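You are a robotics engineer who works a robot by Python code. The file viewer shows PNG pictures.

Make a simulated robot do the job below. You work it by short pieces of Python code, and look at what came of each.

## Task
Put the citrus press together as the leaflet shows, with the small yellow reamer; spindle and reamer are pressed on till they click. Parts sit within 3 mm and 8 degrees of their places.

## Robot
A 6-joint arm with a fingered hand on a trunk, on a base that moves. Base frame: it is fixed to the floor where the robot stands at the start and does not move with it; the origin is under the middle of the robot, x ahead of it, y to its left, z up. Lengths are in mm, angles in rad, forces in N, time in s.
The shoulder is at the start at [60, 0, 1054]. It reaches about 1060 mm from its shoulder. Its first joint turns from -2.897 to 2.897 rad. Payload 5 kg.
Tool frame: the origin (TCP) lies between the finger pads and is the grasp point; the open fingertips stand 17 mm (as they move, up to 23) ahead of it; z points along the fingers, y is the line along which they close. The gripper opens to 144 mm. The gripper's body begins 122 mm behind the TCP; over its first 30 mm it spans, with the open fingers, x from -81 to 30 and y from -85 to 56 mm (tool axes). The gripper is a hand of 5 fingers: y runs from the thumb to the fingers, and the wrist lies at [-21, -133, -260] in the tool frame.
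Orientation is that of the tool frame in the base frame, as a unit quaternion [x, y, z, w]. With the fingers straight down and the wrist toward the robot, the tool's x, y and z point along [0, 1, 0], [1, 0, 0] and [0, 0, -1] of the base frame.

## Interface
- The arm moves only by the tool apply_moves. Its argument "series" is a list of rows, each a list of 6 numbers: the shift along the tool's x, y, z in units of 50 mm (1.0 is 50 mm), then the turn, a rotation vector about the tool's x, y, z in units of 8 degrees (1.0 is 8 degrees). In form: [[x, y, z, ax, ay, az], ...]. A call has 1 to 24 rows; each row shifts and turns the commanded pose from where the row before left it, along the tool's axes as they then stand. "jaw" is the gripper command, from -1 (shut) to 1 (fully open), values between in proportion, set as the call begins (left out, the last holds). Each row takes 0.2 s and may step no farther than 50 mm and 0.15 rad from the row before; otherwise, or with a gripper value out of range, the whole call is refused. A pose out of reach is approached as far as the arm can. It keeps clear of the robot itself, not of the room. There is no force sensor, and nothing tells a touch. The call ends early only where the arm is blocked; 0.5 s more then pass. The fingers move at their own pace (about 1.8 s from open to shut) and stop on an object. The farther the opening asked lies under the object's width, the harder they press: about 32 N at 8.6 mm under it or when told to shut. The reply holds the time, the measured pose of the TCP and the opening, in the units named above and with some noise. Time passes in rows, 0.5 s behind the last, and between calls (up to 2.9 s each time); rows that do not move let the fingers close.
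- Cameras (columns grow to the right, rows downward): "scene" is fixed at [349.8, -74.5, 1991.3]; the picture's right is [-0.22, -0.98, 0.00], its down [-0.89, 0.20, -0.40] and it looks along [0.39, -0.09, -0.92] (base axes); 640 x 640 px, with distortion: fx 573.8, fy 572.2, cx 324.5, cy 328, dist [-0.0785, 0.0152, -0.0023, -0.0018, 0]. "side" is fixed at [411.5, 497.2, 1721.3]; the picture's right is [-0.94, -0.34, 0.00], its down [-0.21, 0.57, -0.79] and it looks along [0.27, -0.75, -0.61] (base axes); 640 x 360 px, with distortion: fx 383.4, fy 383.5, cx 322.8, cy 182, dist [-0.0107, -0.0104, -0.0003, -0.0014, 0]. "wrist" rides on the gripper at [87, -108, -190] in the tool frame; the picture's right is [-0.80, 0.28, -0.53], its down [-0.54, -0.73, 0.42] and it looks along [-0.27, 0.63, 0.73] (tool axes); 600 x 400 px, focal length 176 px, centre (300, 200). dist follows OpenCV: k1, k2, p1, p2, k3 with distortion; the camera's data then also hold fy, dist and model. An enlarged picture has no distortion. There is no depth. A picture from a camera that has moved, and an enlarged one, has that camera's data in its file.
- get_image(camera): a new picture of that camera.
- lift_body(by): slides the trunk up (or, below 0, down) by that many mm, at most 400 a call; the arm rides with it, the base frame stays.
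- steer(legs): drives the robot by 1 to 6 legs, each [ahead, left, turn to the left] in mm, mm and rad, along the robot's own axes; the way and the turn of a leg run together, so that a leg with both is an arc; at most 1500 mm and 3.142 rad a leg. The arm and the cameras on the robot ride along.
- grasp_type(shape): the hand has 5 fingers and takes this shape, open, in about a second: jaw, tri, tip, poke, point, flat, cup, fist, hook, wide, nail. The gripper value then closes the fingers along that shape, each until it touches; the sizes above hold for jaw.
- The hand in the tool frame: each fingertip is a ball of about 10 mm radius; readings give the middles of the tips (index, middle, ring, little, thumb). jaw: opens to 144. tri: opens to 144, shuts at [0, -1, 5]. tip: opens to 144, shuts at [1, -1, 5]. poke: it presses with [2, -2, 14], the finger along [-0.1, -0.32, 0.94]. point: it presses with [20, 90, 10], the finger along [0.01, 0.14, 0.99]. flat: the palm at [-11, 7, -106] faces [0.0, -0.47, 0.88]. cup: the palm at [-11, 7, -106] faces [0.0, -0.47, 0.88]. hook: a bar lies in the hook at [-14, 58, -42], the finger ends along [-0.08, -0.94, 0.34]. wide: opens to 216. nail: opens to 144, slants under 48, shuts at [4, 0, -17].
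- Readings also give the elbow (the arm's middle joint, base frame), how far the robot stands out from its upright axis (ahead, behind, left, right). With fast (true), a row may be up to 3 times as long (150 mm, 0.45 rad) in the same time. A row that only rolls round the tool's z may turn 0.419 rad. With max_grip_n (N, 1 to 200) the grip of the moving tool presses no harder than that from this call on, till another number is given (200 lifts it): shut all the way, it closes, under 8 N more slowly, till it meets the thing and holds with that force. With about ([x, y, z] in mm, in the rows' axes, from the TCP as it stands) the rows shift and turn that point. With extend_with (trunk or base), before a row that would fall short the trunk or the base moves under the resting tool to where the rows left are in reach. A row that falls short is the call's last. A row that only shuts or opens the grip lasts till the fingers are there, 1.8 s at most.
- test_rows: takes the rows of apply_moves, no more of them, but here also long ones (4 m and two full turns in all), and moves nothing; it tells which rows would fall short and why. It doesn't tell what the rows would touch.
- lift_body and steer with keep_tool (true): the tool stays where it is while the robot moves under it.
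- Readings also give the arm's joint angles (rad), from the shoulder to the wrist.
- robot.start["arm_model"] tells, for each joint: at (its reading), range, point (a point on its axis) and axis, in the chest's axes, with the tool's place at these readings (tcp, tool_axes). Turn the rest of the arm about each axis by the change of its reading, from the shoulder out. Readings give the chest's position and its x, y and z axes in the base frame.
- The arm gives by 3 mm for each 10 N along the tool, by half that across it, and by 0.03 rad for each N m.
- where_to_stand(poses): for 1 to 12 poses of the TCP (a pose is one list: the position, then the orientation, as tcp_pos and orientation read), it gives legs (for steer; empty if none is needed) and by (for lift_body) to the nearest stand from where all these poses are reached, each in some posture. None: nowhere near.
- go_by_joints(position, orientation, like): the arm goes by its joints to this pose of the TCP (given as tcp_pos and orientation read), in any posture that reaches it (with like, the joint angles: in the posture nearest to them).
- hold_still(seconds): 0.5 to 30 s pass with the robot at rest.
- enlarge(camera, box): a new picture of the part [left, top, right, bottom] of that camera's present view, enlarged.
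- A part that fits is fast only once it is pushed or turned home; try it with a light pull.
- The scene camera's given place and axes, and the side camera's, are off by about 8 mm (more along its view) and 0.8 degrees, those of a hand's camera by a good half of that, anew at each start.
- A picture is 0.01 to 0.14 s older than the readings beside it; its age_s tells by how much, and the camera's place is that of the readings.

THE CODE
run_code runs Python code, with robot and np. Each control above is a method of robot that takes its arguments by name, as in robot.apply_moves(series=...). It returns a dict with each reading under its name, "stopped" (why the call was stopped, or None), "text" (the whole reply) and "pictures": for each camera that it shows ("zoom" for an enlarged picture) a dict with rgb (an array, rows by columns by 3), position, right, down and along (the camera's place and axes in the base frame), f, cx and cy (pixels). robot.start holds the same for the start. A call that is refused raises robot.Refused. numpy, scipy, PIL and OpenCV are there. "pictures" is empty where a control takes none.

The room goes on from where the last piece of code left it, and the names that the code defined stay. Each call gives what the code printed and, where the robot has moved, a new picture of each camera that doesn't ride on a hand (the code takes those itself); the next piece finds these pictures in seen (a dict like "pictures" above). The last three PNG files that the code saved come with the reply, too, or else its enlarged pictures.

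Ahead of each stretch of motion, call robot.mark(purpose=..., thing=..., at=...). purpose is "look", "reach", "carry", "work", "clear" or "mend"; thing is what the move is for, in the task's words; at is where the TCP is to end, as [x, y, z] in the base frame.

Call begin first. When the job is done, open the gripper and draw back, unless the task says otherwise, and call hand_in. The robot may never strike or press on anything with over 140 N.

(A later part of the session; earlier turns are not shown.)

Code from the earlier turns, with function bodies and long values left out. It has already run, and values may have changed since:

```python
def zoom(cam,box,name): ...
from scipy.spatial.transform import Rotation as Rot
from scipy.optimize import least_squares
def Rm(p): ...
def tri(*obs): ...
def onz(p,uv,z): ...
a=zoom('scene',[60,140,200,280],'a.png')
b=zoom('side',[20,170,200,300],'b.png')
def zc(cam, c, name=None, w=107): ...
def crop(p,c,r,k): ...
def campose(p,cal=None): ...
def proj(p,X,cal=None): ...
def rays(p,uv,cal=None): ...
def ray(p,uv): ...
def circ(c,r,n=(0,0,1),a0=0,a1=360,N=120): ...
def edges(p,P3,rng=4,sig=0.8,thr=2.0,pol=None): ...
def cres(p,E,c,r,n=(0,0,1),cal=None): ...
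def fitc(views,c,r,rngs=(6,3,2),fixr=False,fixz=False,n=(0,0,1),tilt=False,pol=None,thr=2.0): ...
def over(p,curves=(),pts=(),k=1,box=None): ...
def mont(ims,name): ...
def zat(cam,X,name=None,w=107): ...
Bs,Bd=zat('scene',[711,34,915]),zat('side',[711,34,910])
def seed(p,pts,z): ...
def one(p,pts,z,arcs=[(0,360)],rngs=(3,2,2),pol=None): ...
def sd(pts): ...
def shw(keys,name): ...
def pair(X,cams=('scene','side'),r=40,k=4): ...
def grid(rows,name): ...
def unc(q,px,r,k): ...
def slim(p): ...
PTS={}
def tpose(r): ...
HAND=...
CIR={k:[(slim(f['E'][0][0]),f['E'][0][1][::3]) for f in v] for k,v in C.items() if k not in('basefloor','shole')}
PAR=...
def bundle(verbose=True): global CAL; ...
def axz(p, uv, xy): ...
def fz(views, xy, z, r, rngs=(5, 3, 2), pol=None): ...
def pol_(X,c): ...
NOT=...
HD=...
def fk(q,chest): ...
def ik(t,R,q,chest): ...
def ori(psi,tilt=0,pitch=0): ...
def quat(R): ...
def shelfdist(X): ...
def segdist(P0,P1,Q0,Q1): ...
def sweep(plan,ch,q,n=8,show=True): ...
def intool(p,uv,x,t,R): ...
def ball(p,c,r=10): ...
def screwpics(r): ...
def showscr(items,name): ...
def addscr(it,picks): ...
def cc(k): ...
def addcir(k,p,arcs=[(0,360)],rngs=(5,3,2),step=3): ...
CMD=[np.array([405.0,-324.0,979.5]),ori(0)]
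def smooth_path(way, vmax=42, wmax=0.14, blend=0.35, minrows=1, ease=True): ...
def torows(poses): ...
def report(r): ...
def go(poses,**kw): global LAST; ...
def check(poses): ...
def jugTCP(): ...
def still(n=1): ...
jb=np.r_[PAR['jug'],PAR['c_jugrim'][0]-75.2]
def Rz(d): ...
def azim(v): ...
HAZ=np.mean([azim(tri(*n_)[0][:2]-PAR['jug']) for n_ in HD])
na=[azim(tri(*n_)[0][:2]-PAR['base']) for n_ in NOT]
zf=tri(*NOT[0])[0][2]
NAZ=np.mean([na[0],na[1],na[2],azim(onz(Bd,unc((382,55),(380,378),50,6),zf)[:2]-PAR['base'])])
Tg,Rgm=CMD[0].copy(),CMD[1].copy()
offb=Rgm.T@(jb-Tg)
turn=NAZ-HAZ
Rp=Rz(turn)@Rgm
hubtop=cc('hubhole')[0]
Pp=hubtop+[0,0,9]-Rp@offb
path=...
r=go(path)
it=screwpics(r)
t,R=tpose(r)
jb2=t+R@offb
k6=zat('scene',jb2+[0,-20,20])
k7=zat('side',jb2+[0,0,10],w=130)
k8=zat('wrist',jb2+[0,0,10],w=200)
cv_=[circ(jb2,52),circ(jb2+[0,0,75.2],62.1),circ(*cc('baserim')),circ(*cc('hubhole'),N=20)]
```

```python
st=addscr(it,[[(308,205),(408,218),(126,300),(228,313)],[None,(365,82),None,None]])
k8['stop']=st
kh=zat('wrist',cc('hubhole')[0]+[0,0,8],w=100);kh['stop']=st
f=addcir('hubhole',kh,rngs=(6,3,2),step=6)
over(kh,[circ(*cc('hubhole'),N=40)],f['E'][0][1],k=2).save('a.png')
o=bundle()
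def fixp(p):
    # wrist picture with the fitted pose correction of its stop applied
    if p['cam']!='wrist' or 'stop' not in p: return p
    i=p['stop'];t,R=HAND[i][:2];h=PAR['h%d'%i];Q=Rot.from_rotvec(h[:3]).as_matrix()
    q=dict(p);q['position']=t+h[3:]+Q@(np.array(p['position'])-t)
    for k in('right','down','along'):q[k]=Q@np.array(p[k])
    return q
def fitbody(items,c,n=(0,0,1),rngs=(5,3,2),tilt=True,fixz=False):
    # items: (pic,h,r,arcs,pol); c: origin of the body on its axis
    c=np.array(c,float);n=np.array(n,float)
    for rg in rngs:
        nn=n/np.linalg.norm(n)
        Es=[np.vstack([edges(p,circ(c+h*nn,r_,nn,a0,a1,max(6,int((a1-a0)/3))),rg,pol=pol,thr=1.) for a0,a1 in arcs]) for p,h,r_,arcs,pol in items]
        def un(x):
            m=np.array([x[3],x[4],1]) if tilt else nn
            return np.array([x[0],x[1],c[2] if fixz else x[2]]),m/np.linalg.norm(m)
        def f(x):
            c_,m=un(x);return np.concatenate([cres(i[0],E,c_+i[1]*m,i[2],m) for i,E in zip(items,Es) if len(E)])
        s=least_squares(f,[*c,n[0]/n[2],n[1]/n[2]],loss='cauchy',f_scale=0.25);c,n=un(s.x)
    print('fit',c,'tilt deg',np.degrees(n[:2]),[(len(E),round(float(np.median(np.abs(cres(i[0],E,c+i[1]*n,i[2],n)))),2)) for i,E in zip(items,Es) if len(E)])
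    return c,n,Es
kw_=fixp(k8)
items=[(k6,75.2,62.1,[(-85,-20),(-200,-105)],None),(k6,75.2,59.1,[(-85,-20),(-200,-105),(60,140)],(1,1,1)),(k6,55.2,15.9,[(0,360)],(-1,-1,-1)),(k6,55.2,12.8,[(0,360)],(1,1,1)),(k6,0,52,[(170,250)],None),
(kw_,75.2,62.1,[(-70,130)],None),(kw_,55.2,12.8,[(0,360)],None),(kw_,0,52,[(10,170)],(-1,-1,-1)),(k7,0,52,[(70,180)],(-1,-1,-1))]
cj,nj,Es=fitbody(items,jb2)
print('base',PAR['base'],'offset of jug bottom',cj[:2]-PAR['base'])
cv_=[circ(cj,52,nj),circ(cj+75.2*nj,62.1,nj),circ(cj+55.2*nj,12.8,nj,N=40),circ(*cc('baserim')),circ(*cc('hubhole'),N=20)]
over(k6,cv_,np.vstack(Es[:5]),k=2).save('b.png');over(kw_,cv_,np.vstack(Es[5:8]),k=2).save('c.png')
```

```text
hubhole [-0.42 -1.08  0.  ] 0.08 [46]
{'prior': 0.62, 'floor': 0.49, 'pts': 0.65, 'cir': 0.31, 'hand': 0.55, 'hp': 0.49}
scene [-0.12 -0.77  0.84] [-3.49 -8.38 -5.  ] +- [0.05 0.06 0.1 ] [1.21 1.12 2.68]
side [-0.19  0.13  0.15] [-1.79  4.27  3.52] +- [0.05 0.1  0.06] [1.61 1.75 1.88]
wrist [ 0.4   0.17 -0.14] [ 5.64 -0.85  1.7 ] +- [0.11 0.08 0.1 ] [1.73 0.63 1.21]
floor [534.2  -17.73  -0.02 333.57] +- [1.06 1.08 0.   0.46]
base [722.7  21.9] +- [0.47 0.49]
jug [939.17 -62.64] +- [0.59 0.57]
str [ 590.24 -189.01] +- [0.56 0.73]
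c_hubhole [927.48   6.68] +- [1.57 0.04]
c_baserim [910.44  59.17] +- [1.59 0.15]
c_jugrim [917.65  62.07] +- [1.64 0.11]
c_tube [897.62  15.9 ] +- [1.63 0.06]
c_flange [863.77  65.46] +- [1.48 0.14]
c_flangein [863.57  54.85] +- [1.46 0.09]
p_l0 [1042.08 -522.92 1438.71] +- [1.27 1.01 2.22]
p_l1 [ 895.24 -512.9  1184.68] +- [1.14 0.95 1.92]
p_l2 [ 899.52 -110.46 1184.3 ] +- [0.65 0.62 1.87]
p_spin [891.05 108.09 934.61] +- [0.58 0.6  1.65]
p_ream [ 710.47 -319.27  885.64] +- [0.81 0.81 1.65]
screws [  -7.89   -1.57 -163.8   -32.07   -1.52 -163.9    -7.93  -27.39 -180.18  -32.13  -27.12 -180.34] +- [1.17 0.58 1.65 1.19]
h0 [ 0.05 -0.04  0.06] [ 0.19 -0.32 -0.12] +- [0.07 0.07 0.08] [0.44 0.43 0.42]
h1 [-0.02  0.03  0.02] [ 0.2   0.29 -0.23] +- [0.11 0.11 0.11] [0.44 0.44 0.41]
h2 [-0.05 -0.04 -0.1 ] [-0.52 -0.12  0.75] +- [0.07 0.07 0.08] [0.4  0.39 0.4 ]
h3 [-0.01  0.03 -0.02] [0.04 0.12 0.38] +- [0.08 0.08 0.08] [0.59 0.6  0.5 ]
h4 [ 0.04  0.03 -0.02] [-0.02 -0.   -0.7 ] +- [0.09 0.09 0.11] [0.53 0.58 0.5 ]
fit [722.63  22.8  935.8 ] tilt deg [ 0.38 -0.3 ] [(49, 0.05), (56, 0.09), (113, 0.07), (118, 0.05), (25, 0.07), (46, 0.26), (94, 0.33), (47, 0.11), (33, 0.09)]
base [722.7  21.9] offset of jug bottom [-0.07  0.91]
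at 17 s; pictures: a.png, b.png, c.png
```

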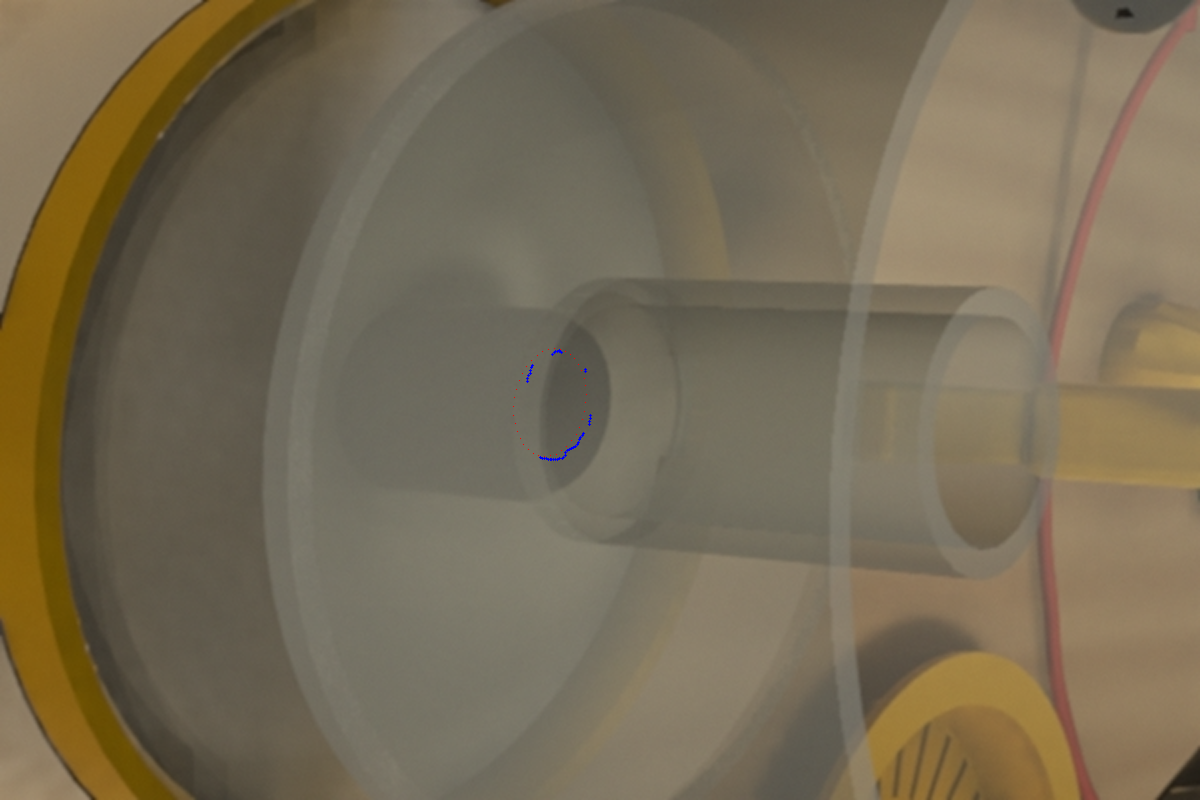

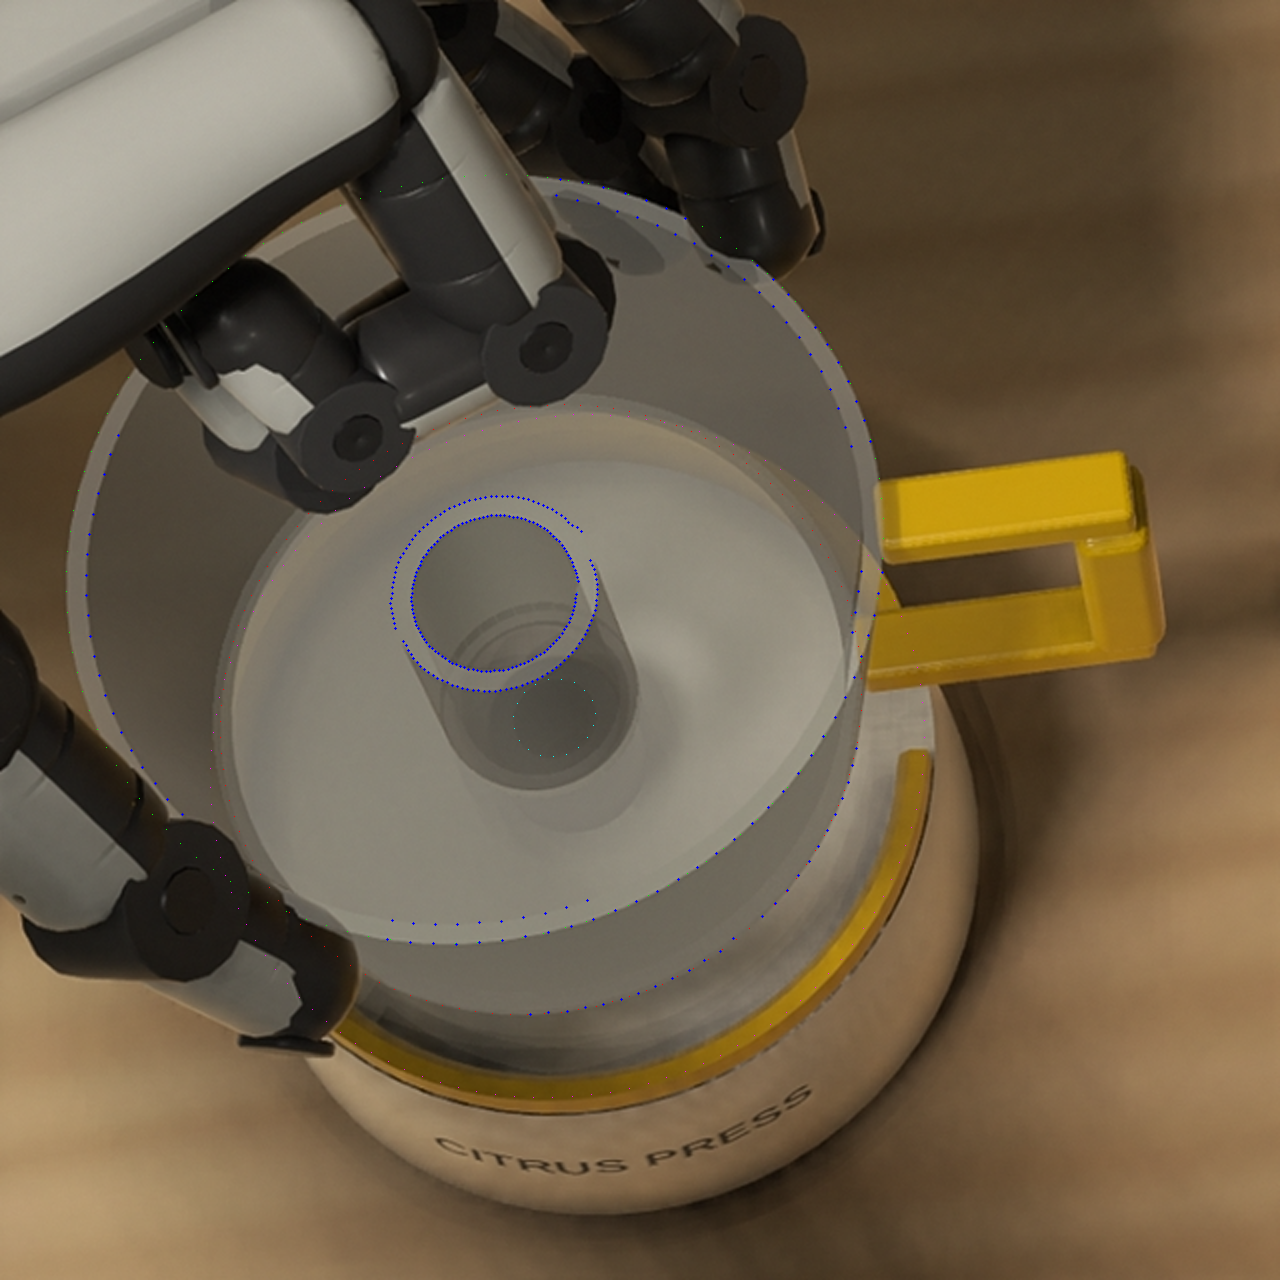

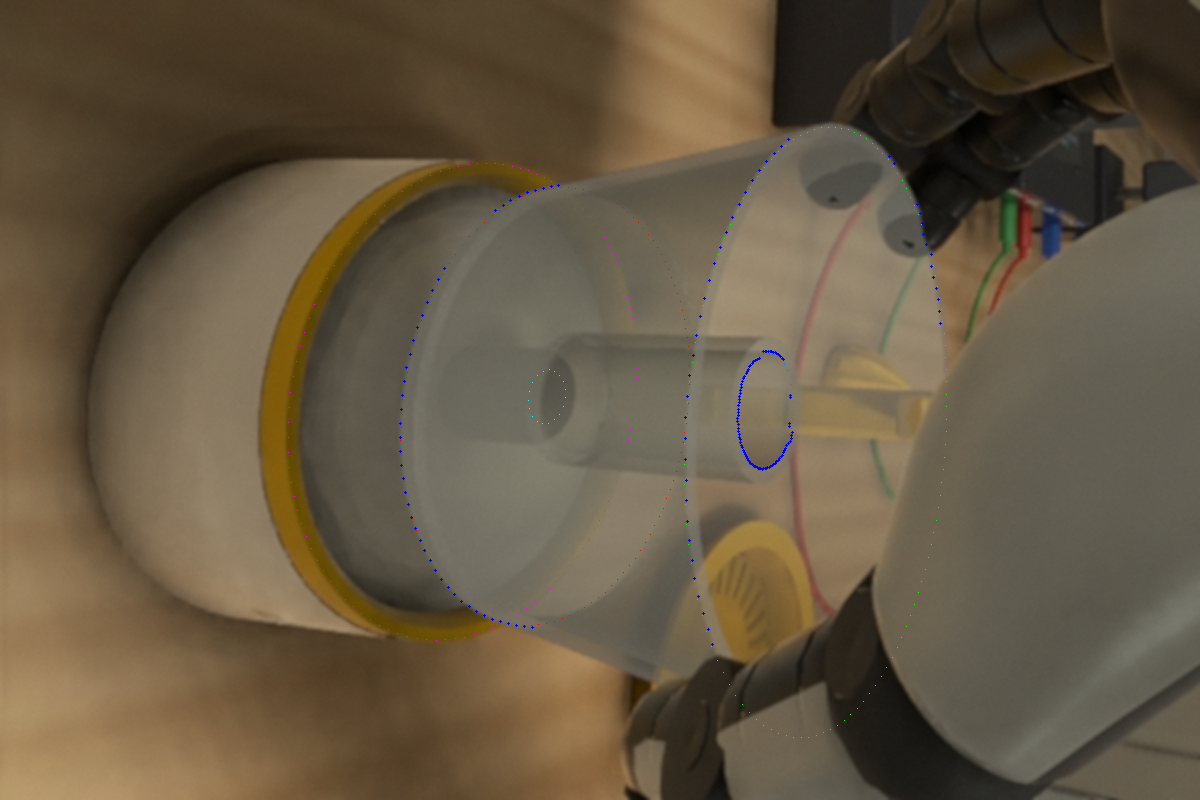

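```python
CIR['hubhole'].pop();o=bundle(False);print(PAR['base'],PAR['c_hubhole'],PAR['h4'])
kw_=fixp(k8);items=[(kw_ if i[0]['cam']=='wrist' else i[0],)+i[1:] for i in items]
cj,nj,Es=fitbody(items,cj,nj,rngs=(3,2))
cj2,nj2,_=fitbody([i for i in items if i[0]['cam']!='wrist'],cj,nj,rngs=(3,2))
def handle_az(p,c,n,h=68.3,rr=(68,95)):
    # both long edges of the handle's top face, by edge search
    out=[]
    for sgn in(1,-1):
        az=np.radians(NAZ);u=np.array([np.cos(az),np.sin(az),0]);u-=n*(u@n);v=np.cross(n,u)
        P=c+h*n+np.linspace(*rr,20)[:,None]*u+sgn*5.5*v
        out.append(P)
    return out
for px in [(1123,452),(1134,512),(878,486),(886,543)]:
    X=onz(k6,(np.array(px)+.5)/2-.5,cj[2]+68.3);print(pol_(X,(cj+68.3*nj)[:2]))
for px,h in [((872,690),0),((1150,657),0),((880,610),8),((1080,588),8)]:
    X=onz(k6,(np.array(px)+.5)/2-.5,cj[2]+h);print('low',pol_(X,cj[:2]))
over(k6,handle_az(k6,cj,nj)+handle_az(k6,cj,nj,0,(54,98)),k=4,box=(400,200,620,400)).save('a.png')
```

```text
[722.75  22.01] [927.28   6.67] [-0.    0.   -0.    0.02 -0.04 -0.53]
fit [722.64  22.88 935.82] tilt deg [ 0.34 -0.29] [(49, 0.06), (56, 0.09), (113, 0.06), (118, 0.06), (26, 0.06), (42, 0.26), (94, 0.46), (47, 0.22), (33, 0.04)]
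fit [722.71  22.78 935.63] tilt deg [ 0.3  -0.16] [(49, 0.04), (55, 0.08), (113, 0.07), (118, 0.05), (25, 0.04), (33, 0.05)]
(99.6, -91.03, 1004.1)
(100.3, -96.77, 1004.1)
(61.6, -89.69, 1004.1)
(62.0, -98.45, 1004.1)
low (53.7, -99.29, 935.8)
low (99.2, -97.11, 935.8)
low (56.8, -88.16, 943.8)
low (89.3, -90.66, 943.8)
at 17 s; pictures: a.png
```

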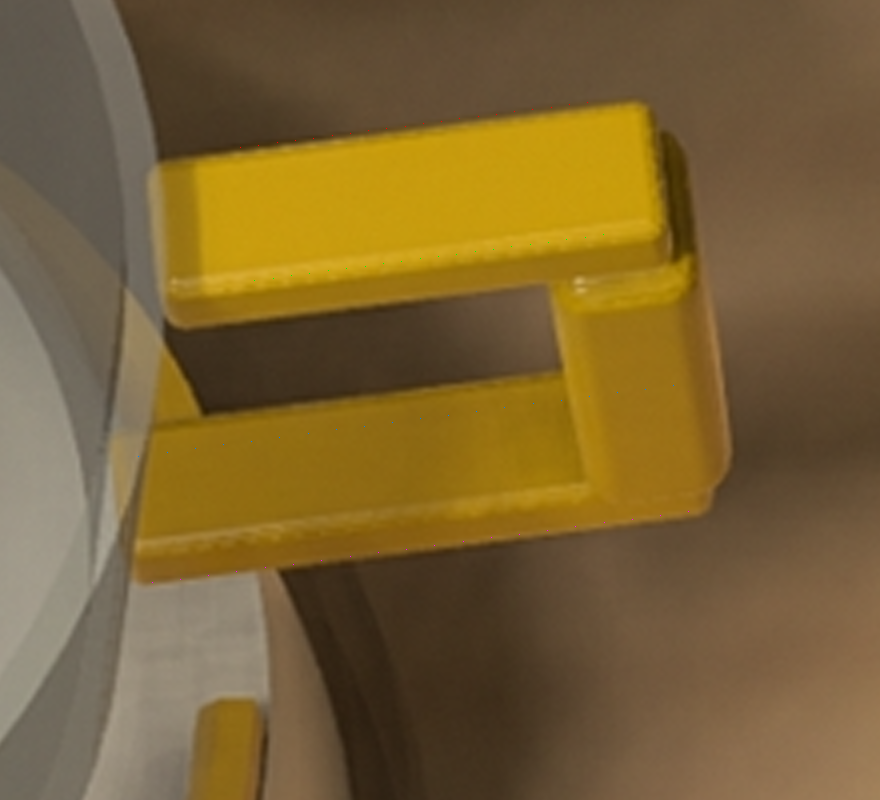

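```python
SEAT=PAR['c_hubhole'][0]-25.0
d=np.r_[PAR['base']-cj2[:2],0];dz=SEAT-cj2[2]-0.6;print(d,dz)
P0=CMD[0].copy();R1=Rz(0.25)@CMD[1]
path=[(P0+d+[0,0,z],R1) for z in(-3,-8,-13,-18,-23,-27,-30,-32.3,dz)]
robot.mark(purpose='carry',thing='jug',at=path[-1][0].round().tolist())
r=go(path)
def jugview(c):
    k6=zat('scene',c+[0,-20,20]);k7=zat('side',c+[0,0,0],w=107);k8=zat('wrist',c+[0,0,10],w=200);return k6,k7,k8
c0=np.r_[PAR['base'],SEAT];k6,k7,k8=jugview(c0)
items=[(k6,75.2,62.1,[(-85,-20),(-200,-105)],None),(k6,75.2,59.1,[(-85,-20),(-200,-105),(60,140)],(1,1,1)),(k6,55.2,15.9,[(0,360)],(-1,-1,-1)),(k6,55.2,12.8,[(0,360)],(1,1,1)),(k8,75.2,62.1,[(-70,130)],None)]
cj,nj,Es=fitbody(items,c0);print(cj-c0)
cv_=[circ(cj,52,nj),circ(cj+75.2*nj,62.1,nj),circ(cj+55.2*nj,12.8,nj,N=40),circ(*cc('baserim'))]
mont([over(k,cv_) for k in(k6,k7)],'b.png');over(k8,cv_,k=2).save('c.png')
```

```text
[ 0.03 -0.76  0.  ] -33.94420263413165
t 19.0 stopped None tcp [724.6  23.1 965.2] err [ 0.86  1.01 -1.64] rot err deg [-0.25  0.11 -0.09] open 112.5 
 tips [[13.4, 65.8, 5.3], [-11.9, 68.0, 5.7], [-35.2, -5.9, -92.8], [-52.2, -7.9, -99.6], [1.6, -67.7, 3.6]] q [-0.487, 0.346, 0.0, 1.395, -1.477, 1.953, 0.321] chest [131.1, -58.9, 904.9]
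fit [723.54  21.66 902.34] tilt deg [ 0.46 -0.32] [(49, 0.03), (53, 0.05), (57, 0.08), (118, 0.05), (33, 0.24)]
[ 0.79 -0.36  0.06]
at 19 s; pictures: scene, side, b.png, c.png
```

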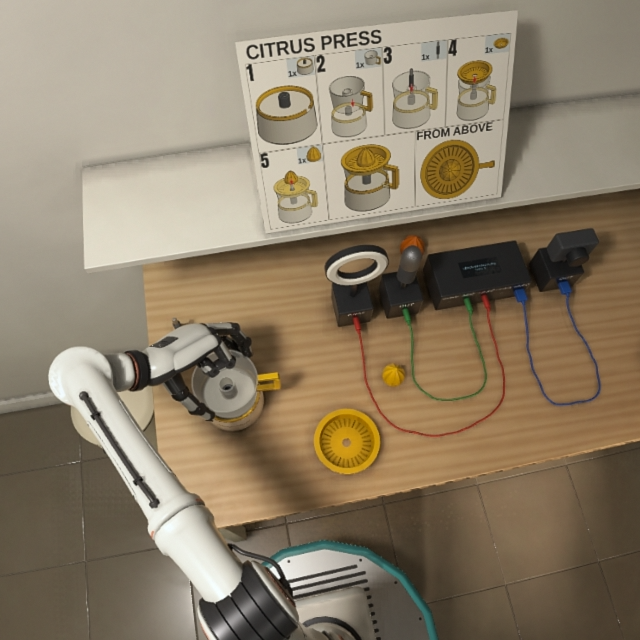

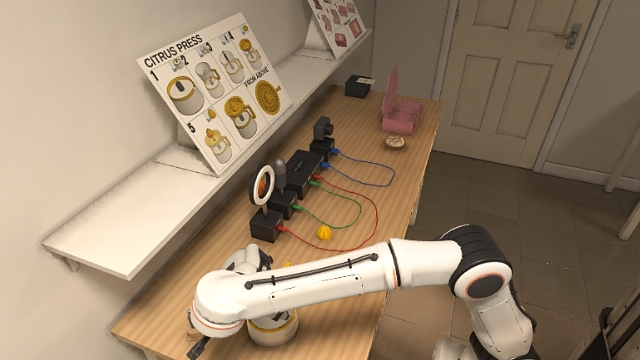

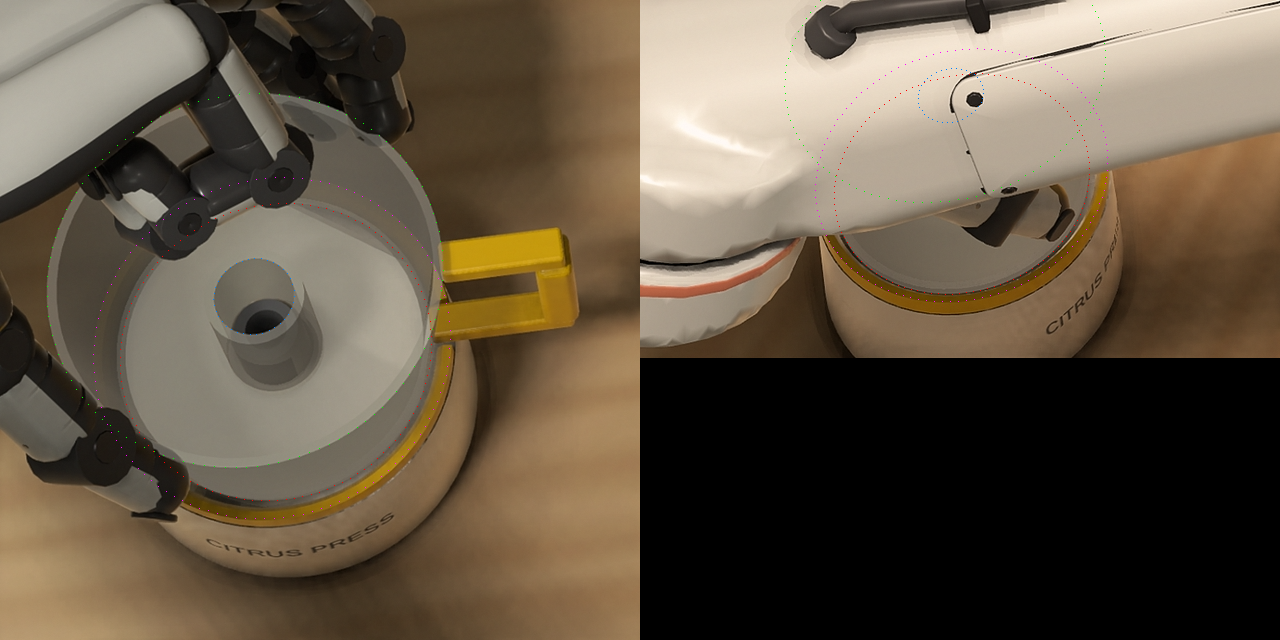

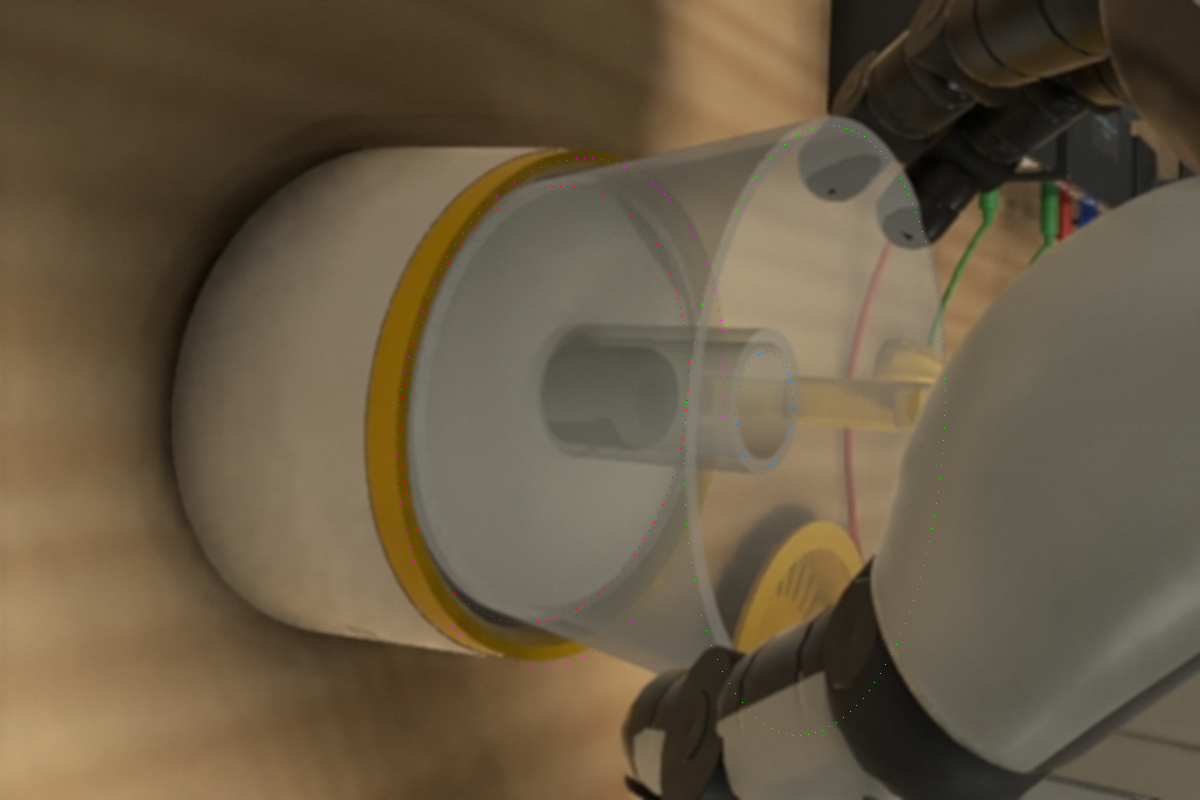

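```python
P0,R0_=CMD[0].copy(),CMD[1].copy()
up=(np.array([765,58,1032.]),ori(-12,18,2))
path=still(1)+smooth_path([(P0-52*R0_[:,2],R0_),up],vmax=30,wmax=0.12);check(path)
robot.mark(purpose='clear',thing='jug',at=up[0].tolist())
r=go(path,jaw=1)
SPN=PAR['p_spin'].copy()
robot.mark(purpose='reach',thing='spindle',at=(SPN-[0,0,7]).round().tolist())
r=robot.grasp_type(shape='tip');LAST=r;report(r)
```

```text
rows 10 qmin [-0.51  0.12  0.    1.22 -1.52  1.4   0.18  0.  ] qmax [-0.43  0.4   0.    1.48 -1.06  2.05  0.33  0.  ] maxstep 0.14 shelf hand/wrist [ 62.79 193.99]
every row is in reach
fingertips at the last pose, as now bent (base frame): [[832.0, 55.0, 1025.0], [829.0, 31.0, 1032.0], [755.0, 55.0, 1131.0], [750.0, 42.0, 1143.0], [699.0, 71.0, 1026.0]]
t 22.6 stopped None tcp [ 764.7   59.1 1032. ] err [-0.3  1.1  0. ] rot err deg [0.06 0.11 0.16] open 139.2 
 tips [[11.6, 79.6, 4.8], [-13.1, 81.6, 5.8], [-34.7, -9.4, -78.2], [-51.1, -12.1, -88.0], [0.0, -83.1, 2.4]] q [-0.426, 0.117, 0.0, 1.473, -1.051, 1.396, 0.262] chest [130.9, -59.0, 904.9]
t 23.5 stopped None tcp [ 764.3   59.3 1032.2] err [-0.7  1.3  0.2] rot err deg [0.06 0.11 0.16] open 130.4 
 tips [[0.5, 81.4, 3.1], [-12.8, -4.6, -64.9], [-34.7, -9.4, -78.2], [-51.1, -12.1, -88.0], [0.0, -83.1, 2.4]] q [-0.428, 0.117, 0.0, 1.473, -1.051, 1.398, 0.264] chest [130.9, -59.0, 904.9]
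at 24 s; pictures: scene, side
```

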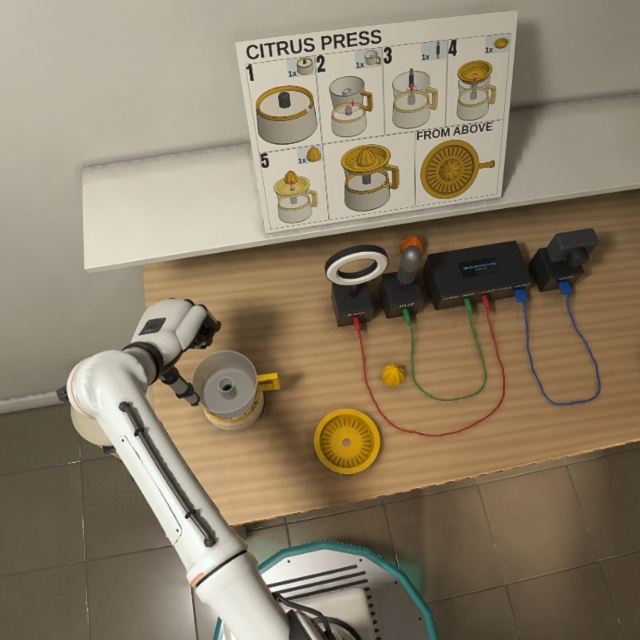

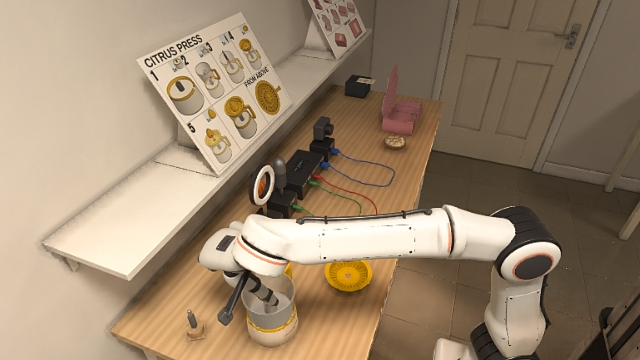

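```python
it=screwpics(LAST);showscr([it],'a.png')
for p,uv in it[2]:
    r_,k_=(130,2) if p['cam']=='scene' else (65,4)
    print(p['cam'],((uv-np.round(uv.mean(0))+r_+0.5)*k_-0.5).round().tolist())
k6,k7,k8=jugview(c0)
items=[(k6,75.2,62.1,[(-85,60),(-200,-105)],None),(k6,75.2,59.1,[(-85,160),(-200,-105)],(1,1,1)),(k6,55.2,15.9,[(0,360)],(-1,-1,-1)),(k6,55.2,12.8,[(0,360)],(1,1,1)),(k7,75.2,62.1,[(60,200)],None)]
cj,nj,Es=fitbody(items,c0);print(cj-c0)
cv_=[circ(cj,52,nj),circ(cj+75.2*nj,62.1,nj),circ(cj+55.2*nj,12.8,nj,N=40),circ(*cc('baserim')),circ(*cc('hubhole'),N=20)]
mont([over(k,cv_) for k in(k6,k7)],'b.png')
ks=zat('wrist',SPN-[0,0,35],w=100);over(ks,[SPN,SPN-[0,0,23],SPN-[0,0,66]],k=2).save('c.png');print(proj(ks,SPN)*2+.5)
```

```text
scene [[225.0, 202.0], [387.0, 179.0], [132.0, 342.0], [298.0, 317.0]]
side [[74.0, 368.0], [267.0, 119.0], [253.0, 409.0], [447.0, 150.0]]
fit [723.    22.37 901.98] tilt deg [0.03 0.01] [(79, 0.02), (101, 0.03), (120, 0.08), (120, 0.04), (45, 0.04)]
[ 0.26  0.36 -0.3 ]
[[727.13 328.11]]
at 29 s; pictures: a.png, b.png, c.png
```

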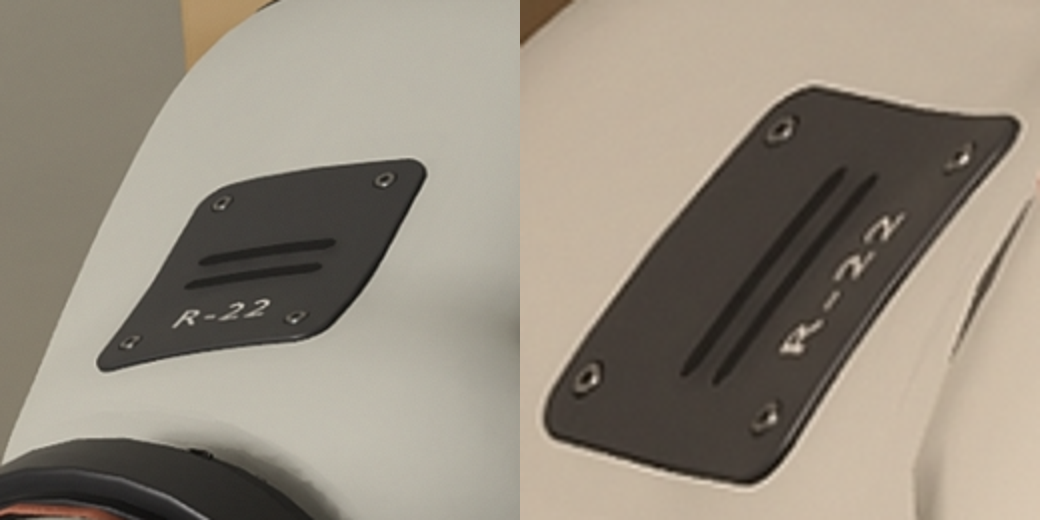

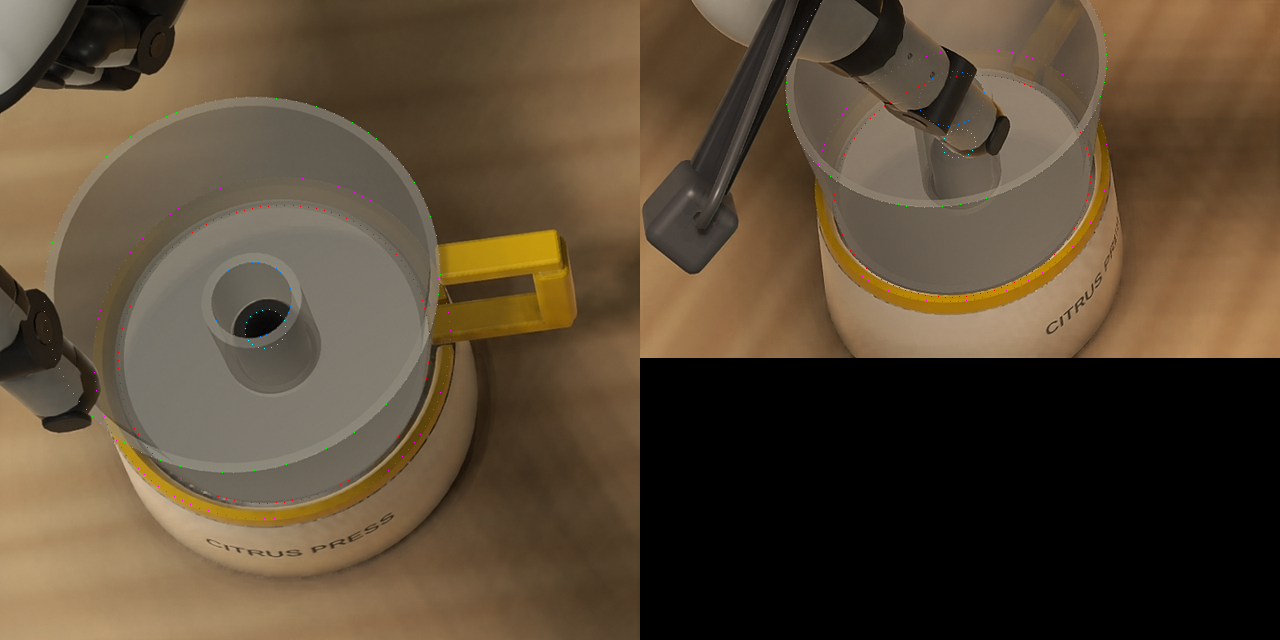

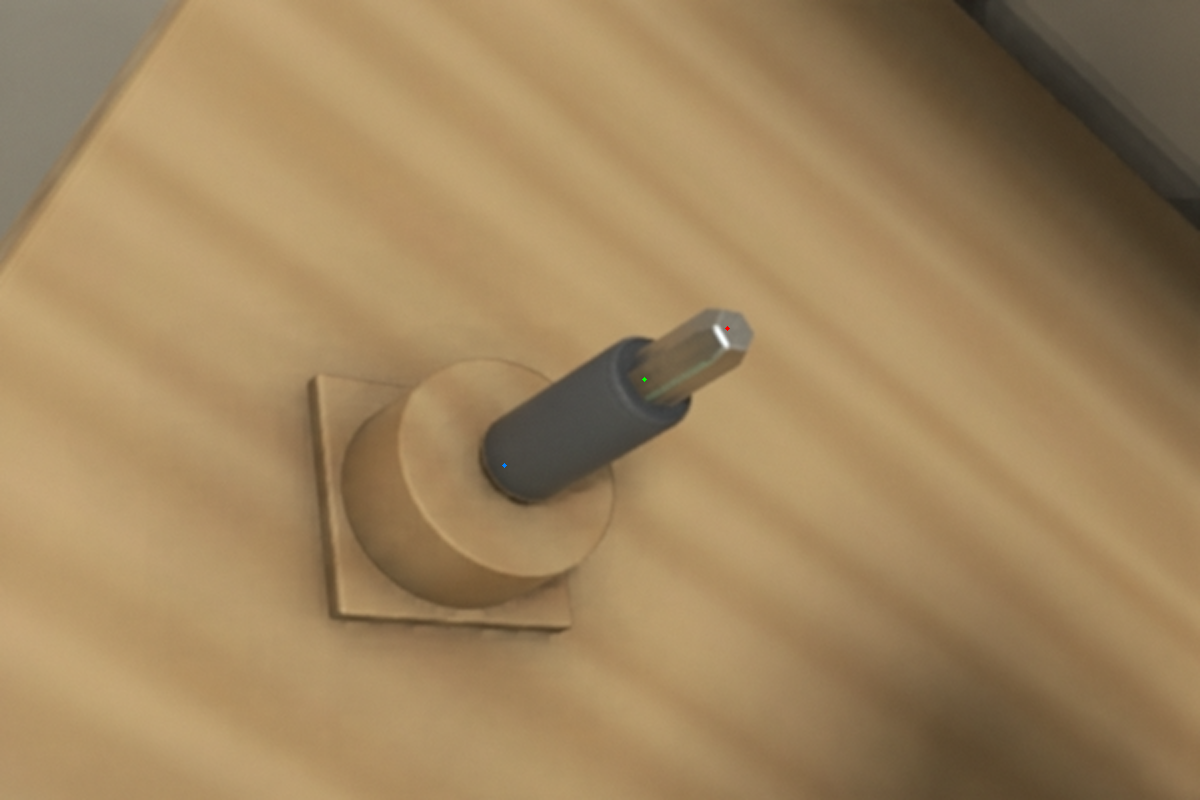

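```python
st=addscr(it,[[(222,203),(385,179),(129,343),(295,317)],[(68,378),(260,129),(244,416),(440,157)]])
ks['stop']=st;PTS['spin'].append((slim(ks),(np.array([734,330.])+.5)/2-.5))
o=bundle()
sh=tri((a,(134,606)),(b,(376,302)))[0];sh2=onz(a,(639,528),sh[2]);print('shelf lower edge',sh,sh2)
def shelfdist(X):
    X=np.atleast_2d(X);xe=sh[0]+(X[:,1]-sh[1])*(sh2[0]-sh[0])/(sh2[1]-sh[1])
    dx=np.maximum(xe-X[:,0],0);dz=np.maximum(np.maximum(sh[2]-X[:,2],X[:,2]-sh[2]-15),0);dy=np.maximum(X[:,1]-sh[1],0)
    return np.sqrt(dx**2+dz**2+dy**2)
HB=[]
for y,z in[(50,-130),(25,-148),(-1,-164),(-27,-181),(-50,-196)]:
    for x,dz in[(-60,8),(-45,1),(-20,0),(5,2),(18,9)]:HB.append([x,y,z+dz])
ax7=np.array([0,.6,.8])
for s in(20,45,70,90): HB+=list(circ(np.array([-21,-133,-260])+s*ax7,42,ax7,N=16))
HB=np.array(HB)
SPN=PAR['p_spin'].copy();Rsp=ori(22,0,4.5)
GS=SPN-[0,0,11.5]-Rsp@[0.5,-1,5];print(GS)
preS=GS+[0,0,29]
path=smooth_path([(np.array([800,74,1008.]),ori(8,6,4)),(np.array([848,92,968.]),ori(20,0,4.5)),(preS,Rsp)],vmax=22,wmax=0.09);check(path)
print([(p.round().tolist(),round(shelfdist(p+HB@R.T).min())) for p,R in path])
print('thumb vs jug rim',[(round(np.linalg.norm((p+R@[0,-max(27,83-16*i),3])[:2]-PAR['base'])-62),round((p+R@[0,-30,3])[2]-977.5)) for i,(p,R) in enumerate(path)])
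```

```text
{'prior': 0.61, 'floor': 0.49, 'pts': 0.64, 'cir': 0.31, 'hand': 0.52, 'hp': 0.48}
scene [-0.11 -0.79  0.81] [-3.95 -8.06 -3.7 ] +- [0.05 0.05 0.08] [1.11 1.08 2.29]
side [-0.19  0.1   0.13] [-2.28  4.98  4.43] +- [0.05 0.08 0.05] [1.39 1.64 1.58]
wrist [ 0.42  0.16 -0.16] [ 4.82 -1.03  2.25] +- [0.1  0.08 0.09] [1.5  0.62 1.14]
floor [534.22 -17.38  -0.02 333.34] +- [1.08 1.12 0.   0.4 ]
base [722.68  22.03] +- [0.48 0.51]
jug [938.93 -62.6 ] +- [0.54 0.52]
str [ 590.17 -188.63] +- [0.55 0.7 ]
c_hubhole [926.92   6.67] +- [1.44 0.04]
c_baserim [909.9   59.13] +- [1.46 0.14]
c_jugrim [917.08  62.02] +- [1.5  0.09]
c_tube [897.06  15.89] +- [1.49 0.06]
c_flange [863.25  65.41] +- [1.37 0.13]
c_flangein [863.06  54.81] +- [1.36 0.08]
p_l0 [1041.5  -522.63 1437.71] +- [1.04 0.9  1.96]
p_l1 [ 894.75 -512.5  1183.89] +- [0.94 0.87 1.73]
p_l2 [ 899.3  -110.38 1183.53] +- [0.6  0.58 1.68]
p_spin [890.94 108.01 934.1 ] +- [0.54 0.53 1.51]
p_ream [ 710.23 -318.87  885.1 ] +- [0.73 0.78 1.53]
screws [  -7.26   -1.48 -162.99  -31.44   -1.43 -163.05   -7.28  -27.26 -179.4   -31.47  -27.01 -179.55] +- [0.99 0.53 1.48 1.  ]
h0 [ 0.05 -0.03  0.05] [ 0.24 -0.32 -0.16] +- [0.07 0.07 0.07] [0.43 0.42 0.4 ]
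h1 [-0.02  0.02  0.02] [ 0.15  0.24 -0.27] +- [0.1  0.1  0.11] [0.43 0.43 0.39]
h2 [-0.05 -0.03 -0.11] [-0.62 -0.15  0.8 ] +- [0.07 0.07 0.07] [0.41 0.38 0.39]
h3 [-0.02  0.03 -0.04] [-0.01  0.08  0.64] +- [0.08 0.08 0.08] [0.58 0.59 0.45]
h4 [-0.01 -0.   -0.  ] [ 0.01 -0.11 -0.34] +- [0.11 0.11 0.11] [0.48 0.54 0.45]
h5 [0.02 0.05 0.02] [ 0.09  0.22 -0.39] +- [0.08 0.08 0.1 ] [0.44 0.49 0.37]
shelf lower edge [ 893.09  204.17 1155.65] [ 889.71   14.71 1155.65]
[891.69 107.77 927.66]
rows 12 qmin [-0.42  0.06  0.    1.34 -1.02  0.83 -0.56  0.  ] qmax [-0.15  0.36  0.    1.58 -0.    1.35  0.26  0.  ] maxstep 0.15 shelf hand/wrist [ 27.57 136.79]
every row is in reach
fingertips at the last pose, as now bent (base frame): [[967.0, 138.0, 959.0], [887.0, 92.0, 1023.0], [890.0, 69.0, 1033.0], [893.0, 53.0, 1043.0], [815.0, 77.0, 947.0]]
[([768.0, 59.0, 1030.0], 70), ([774.0, 62.0, 1026.0], 68), ([781.0, 65.0, 1021.0], 64), ([789.0, 69.0, 1016.0], 57), ([797.0, 72.0, 1010.0], 49), ([808.0, 77.0, 1001.0], 41), ([823.0, 83.0, 989.0], 37), ([839.0, 88.0, 976.0], 40), ([856.0, 95.0, 967.0], 41), ([875.0, 102.0, 961.0], 34), ([887.0, 106.0, 958.0], 32), ([892.0, 108.0, 957.0], 29)]
thumb vs jug rim [(0, 49), (-13, 44), (-17, 39), (-7, 34), (5, 28), (15, 19), (30, 6), (46, -7), (64, -16), (84, -22), (96, -25), (101, -26)]
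at 31 s; pictures: scene, side
```

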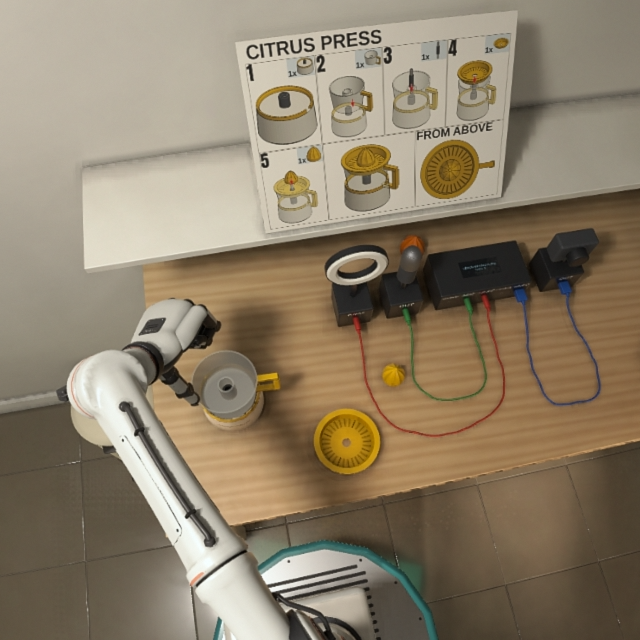

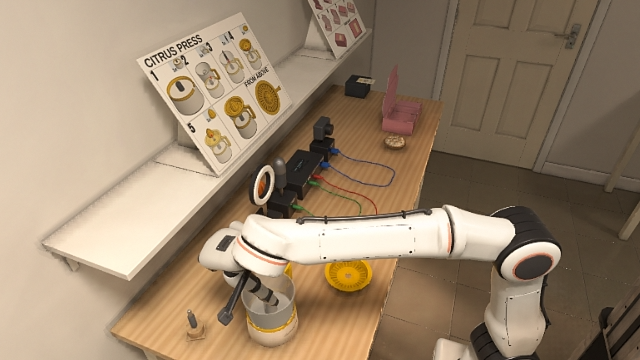

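```python
path=smooth_path([(np.array([798,92,1018.]),ori(6,7,4)),(np.array([848,106,972.]),ori(18,0,4.5)),(preS+[0,0,1],Rsp)],vmax=21,wmax=0.09)
print([(p.round().tolist(),round(shelfdist(p+HB@R.T).min())) for p,R in path])
print('thumb vs jug rim',[(round(np.linalg.norm((p+R@[0,-max(27,83-8*i),3])[:2]-PAR['base'])-62),round((p+R@[0,-30,3])[2]-977.5)) for i,(p,R) in enumerate(path)])
assert min(shelfdist(p+HB@R.T).min() for p,R in path)>24
robot.mark(purpose='reach',thing='spindle',at=GS.round().tolist())
r=go(path,jaw=-0.6)
t,R=tpose(r);tips=[t+R@np.array(x) for x in r['fingertips']]
ks=zat('wrist',SPN,w=100);kd=zat('side',SPN)
over(ks,[SPN,ball(ks,tips[0]),ball(ks,tips[4])],k=2).save('a.png');over(kd,[SPN,ball(kd,tips[0]),ball(kd,tips[4])],k=2).save('b.png')
```

```text
[([768.0, 61.0, 1031.0], 70), ([774.0, 67.0, 1028.0], 68), ([782.0, 75.0, 1025.0], 64), ([789.0, 83.0, 1022.0], 57), ([799.0, 90.0, 1016.0], 46), ([811.0, 95.0, 1006.0], 37), ([825.0, 100.0, 993.0], 33), ([840.0, 104.0, 980.0], 37), ([856.0, 106.0, 970.0], 38), ([875.0, 107.0, 963.0], 33), ([887.0, 108.0, 959.0], 32), ([892.0, 108.0, 958.0], 29)]
thumb vs jug rim [(2, 49), (-4, 47), (-6, 43), (-3, 40), (6, 33), (19, 24), (36, 10), (56, -3), (70, -13), (86, -20), (97, -24), (101, -25)]
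t 34.1 stopped None tcp [890.5 107.5 958. ] err [-1.19 -0.27  0.34] rot err deg [-0.08  0.19 -0.14] open 30.0 
 tips [[-0.5, 22.8, 5.2], [-12.1, -5.7, -67.1], [-34.7, -9.4, -78.2], [-52.1, -12.4, -88.1], [-0.3, -25.9, 4.4]] q [-0.157, 0.36, 0.0, 1.339, -0.012, 0.867, -0.557] chest [131.3, -59.1, 904.9]
at 34 s; pictures: scene, side, a.png, b.png
```

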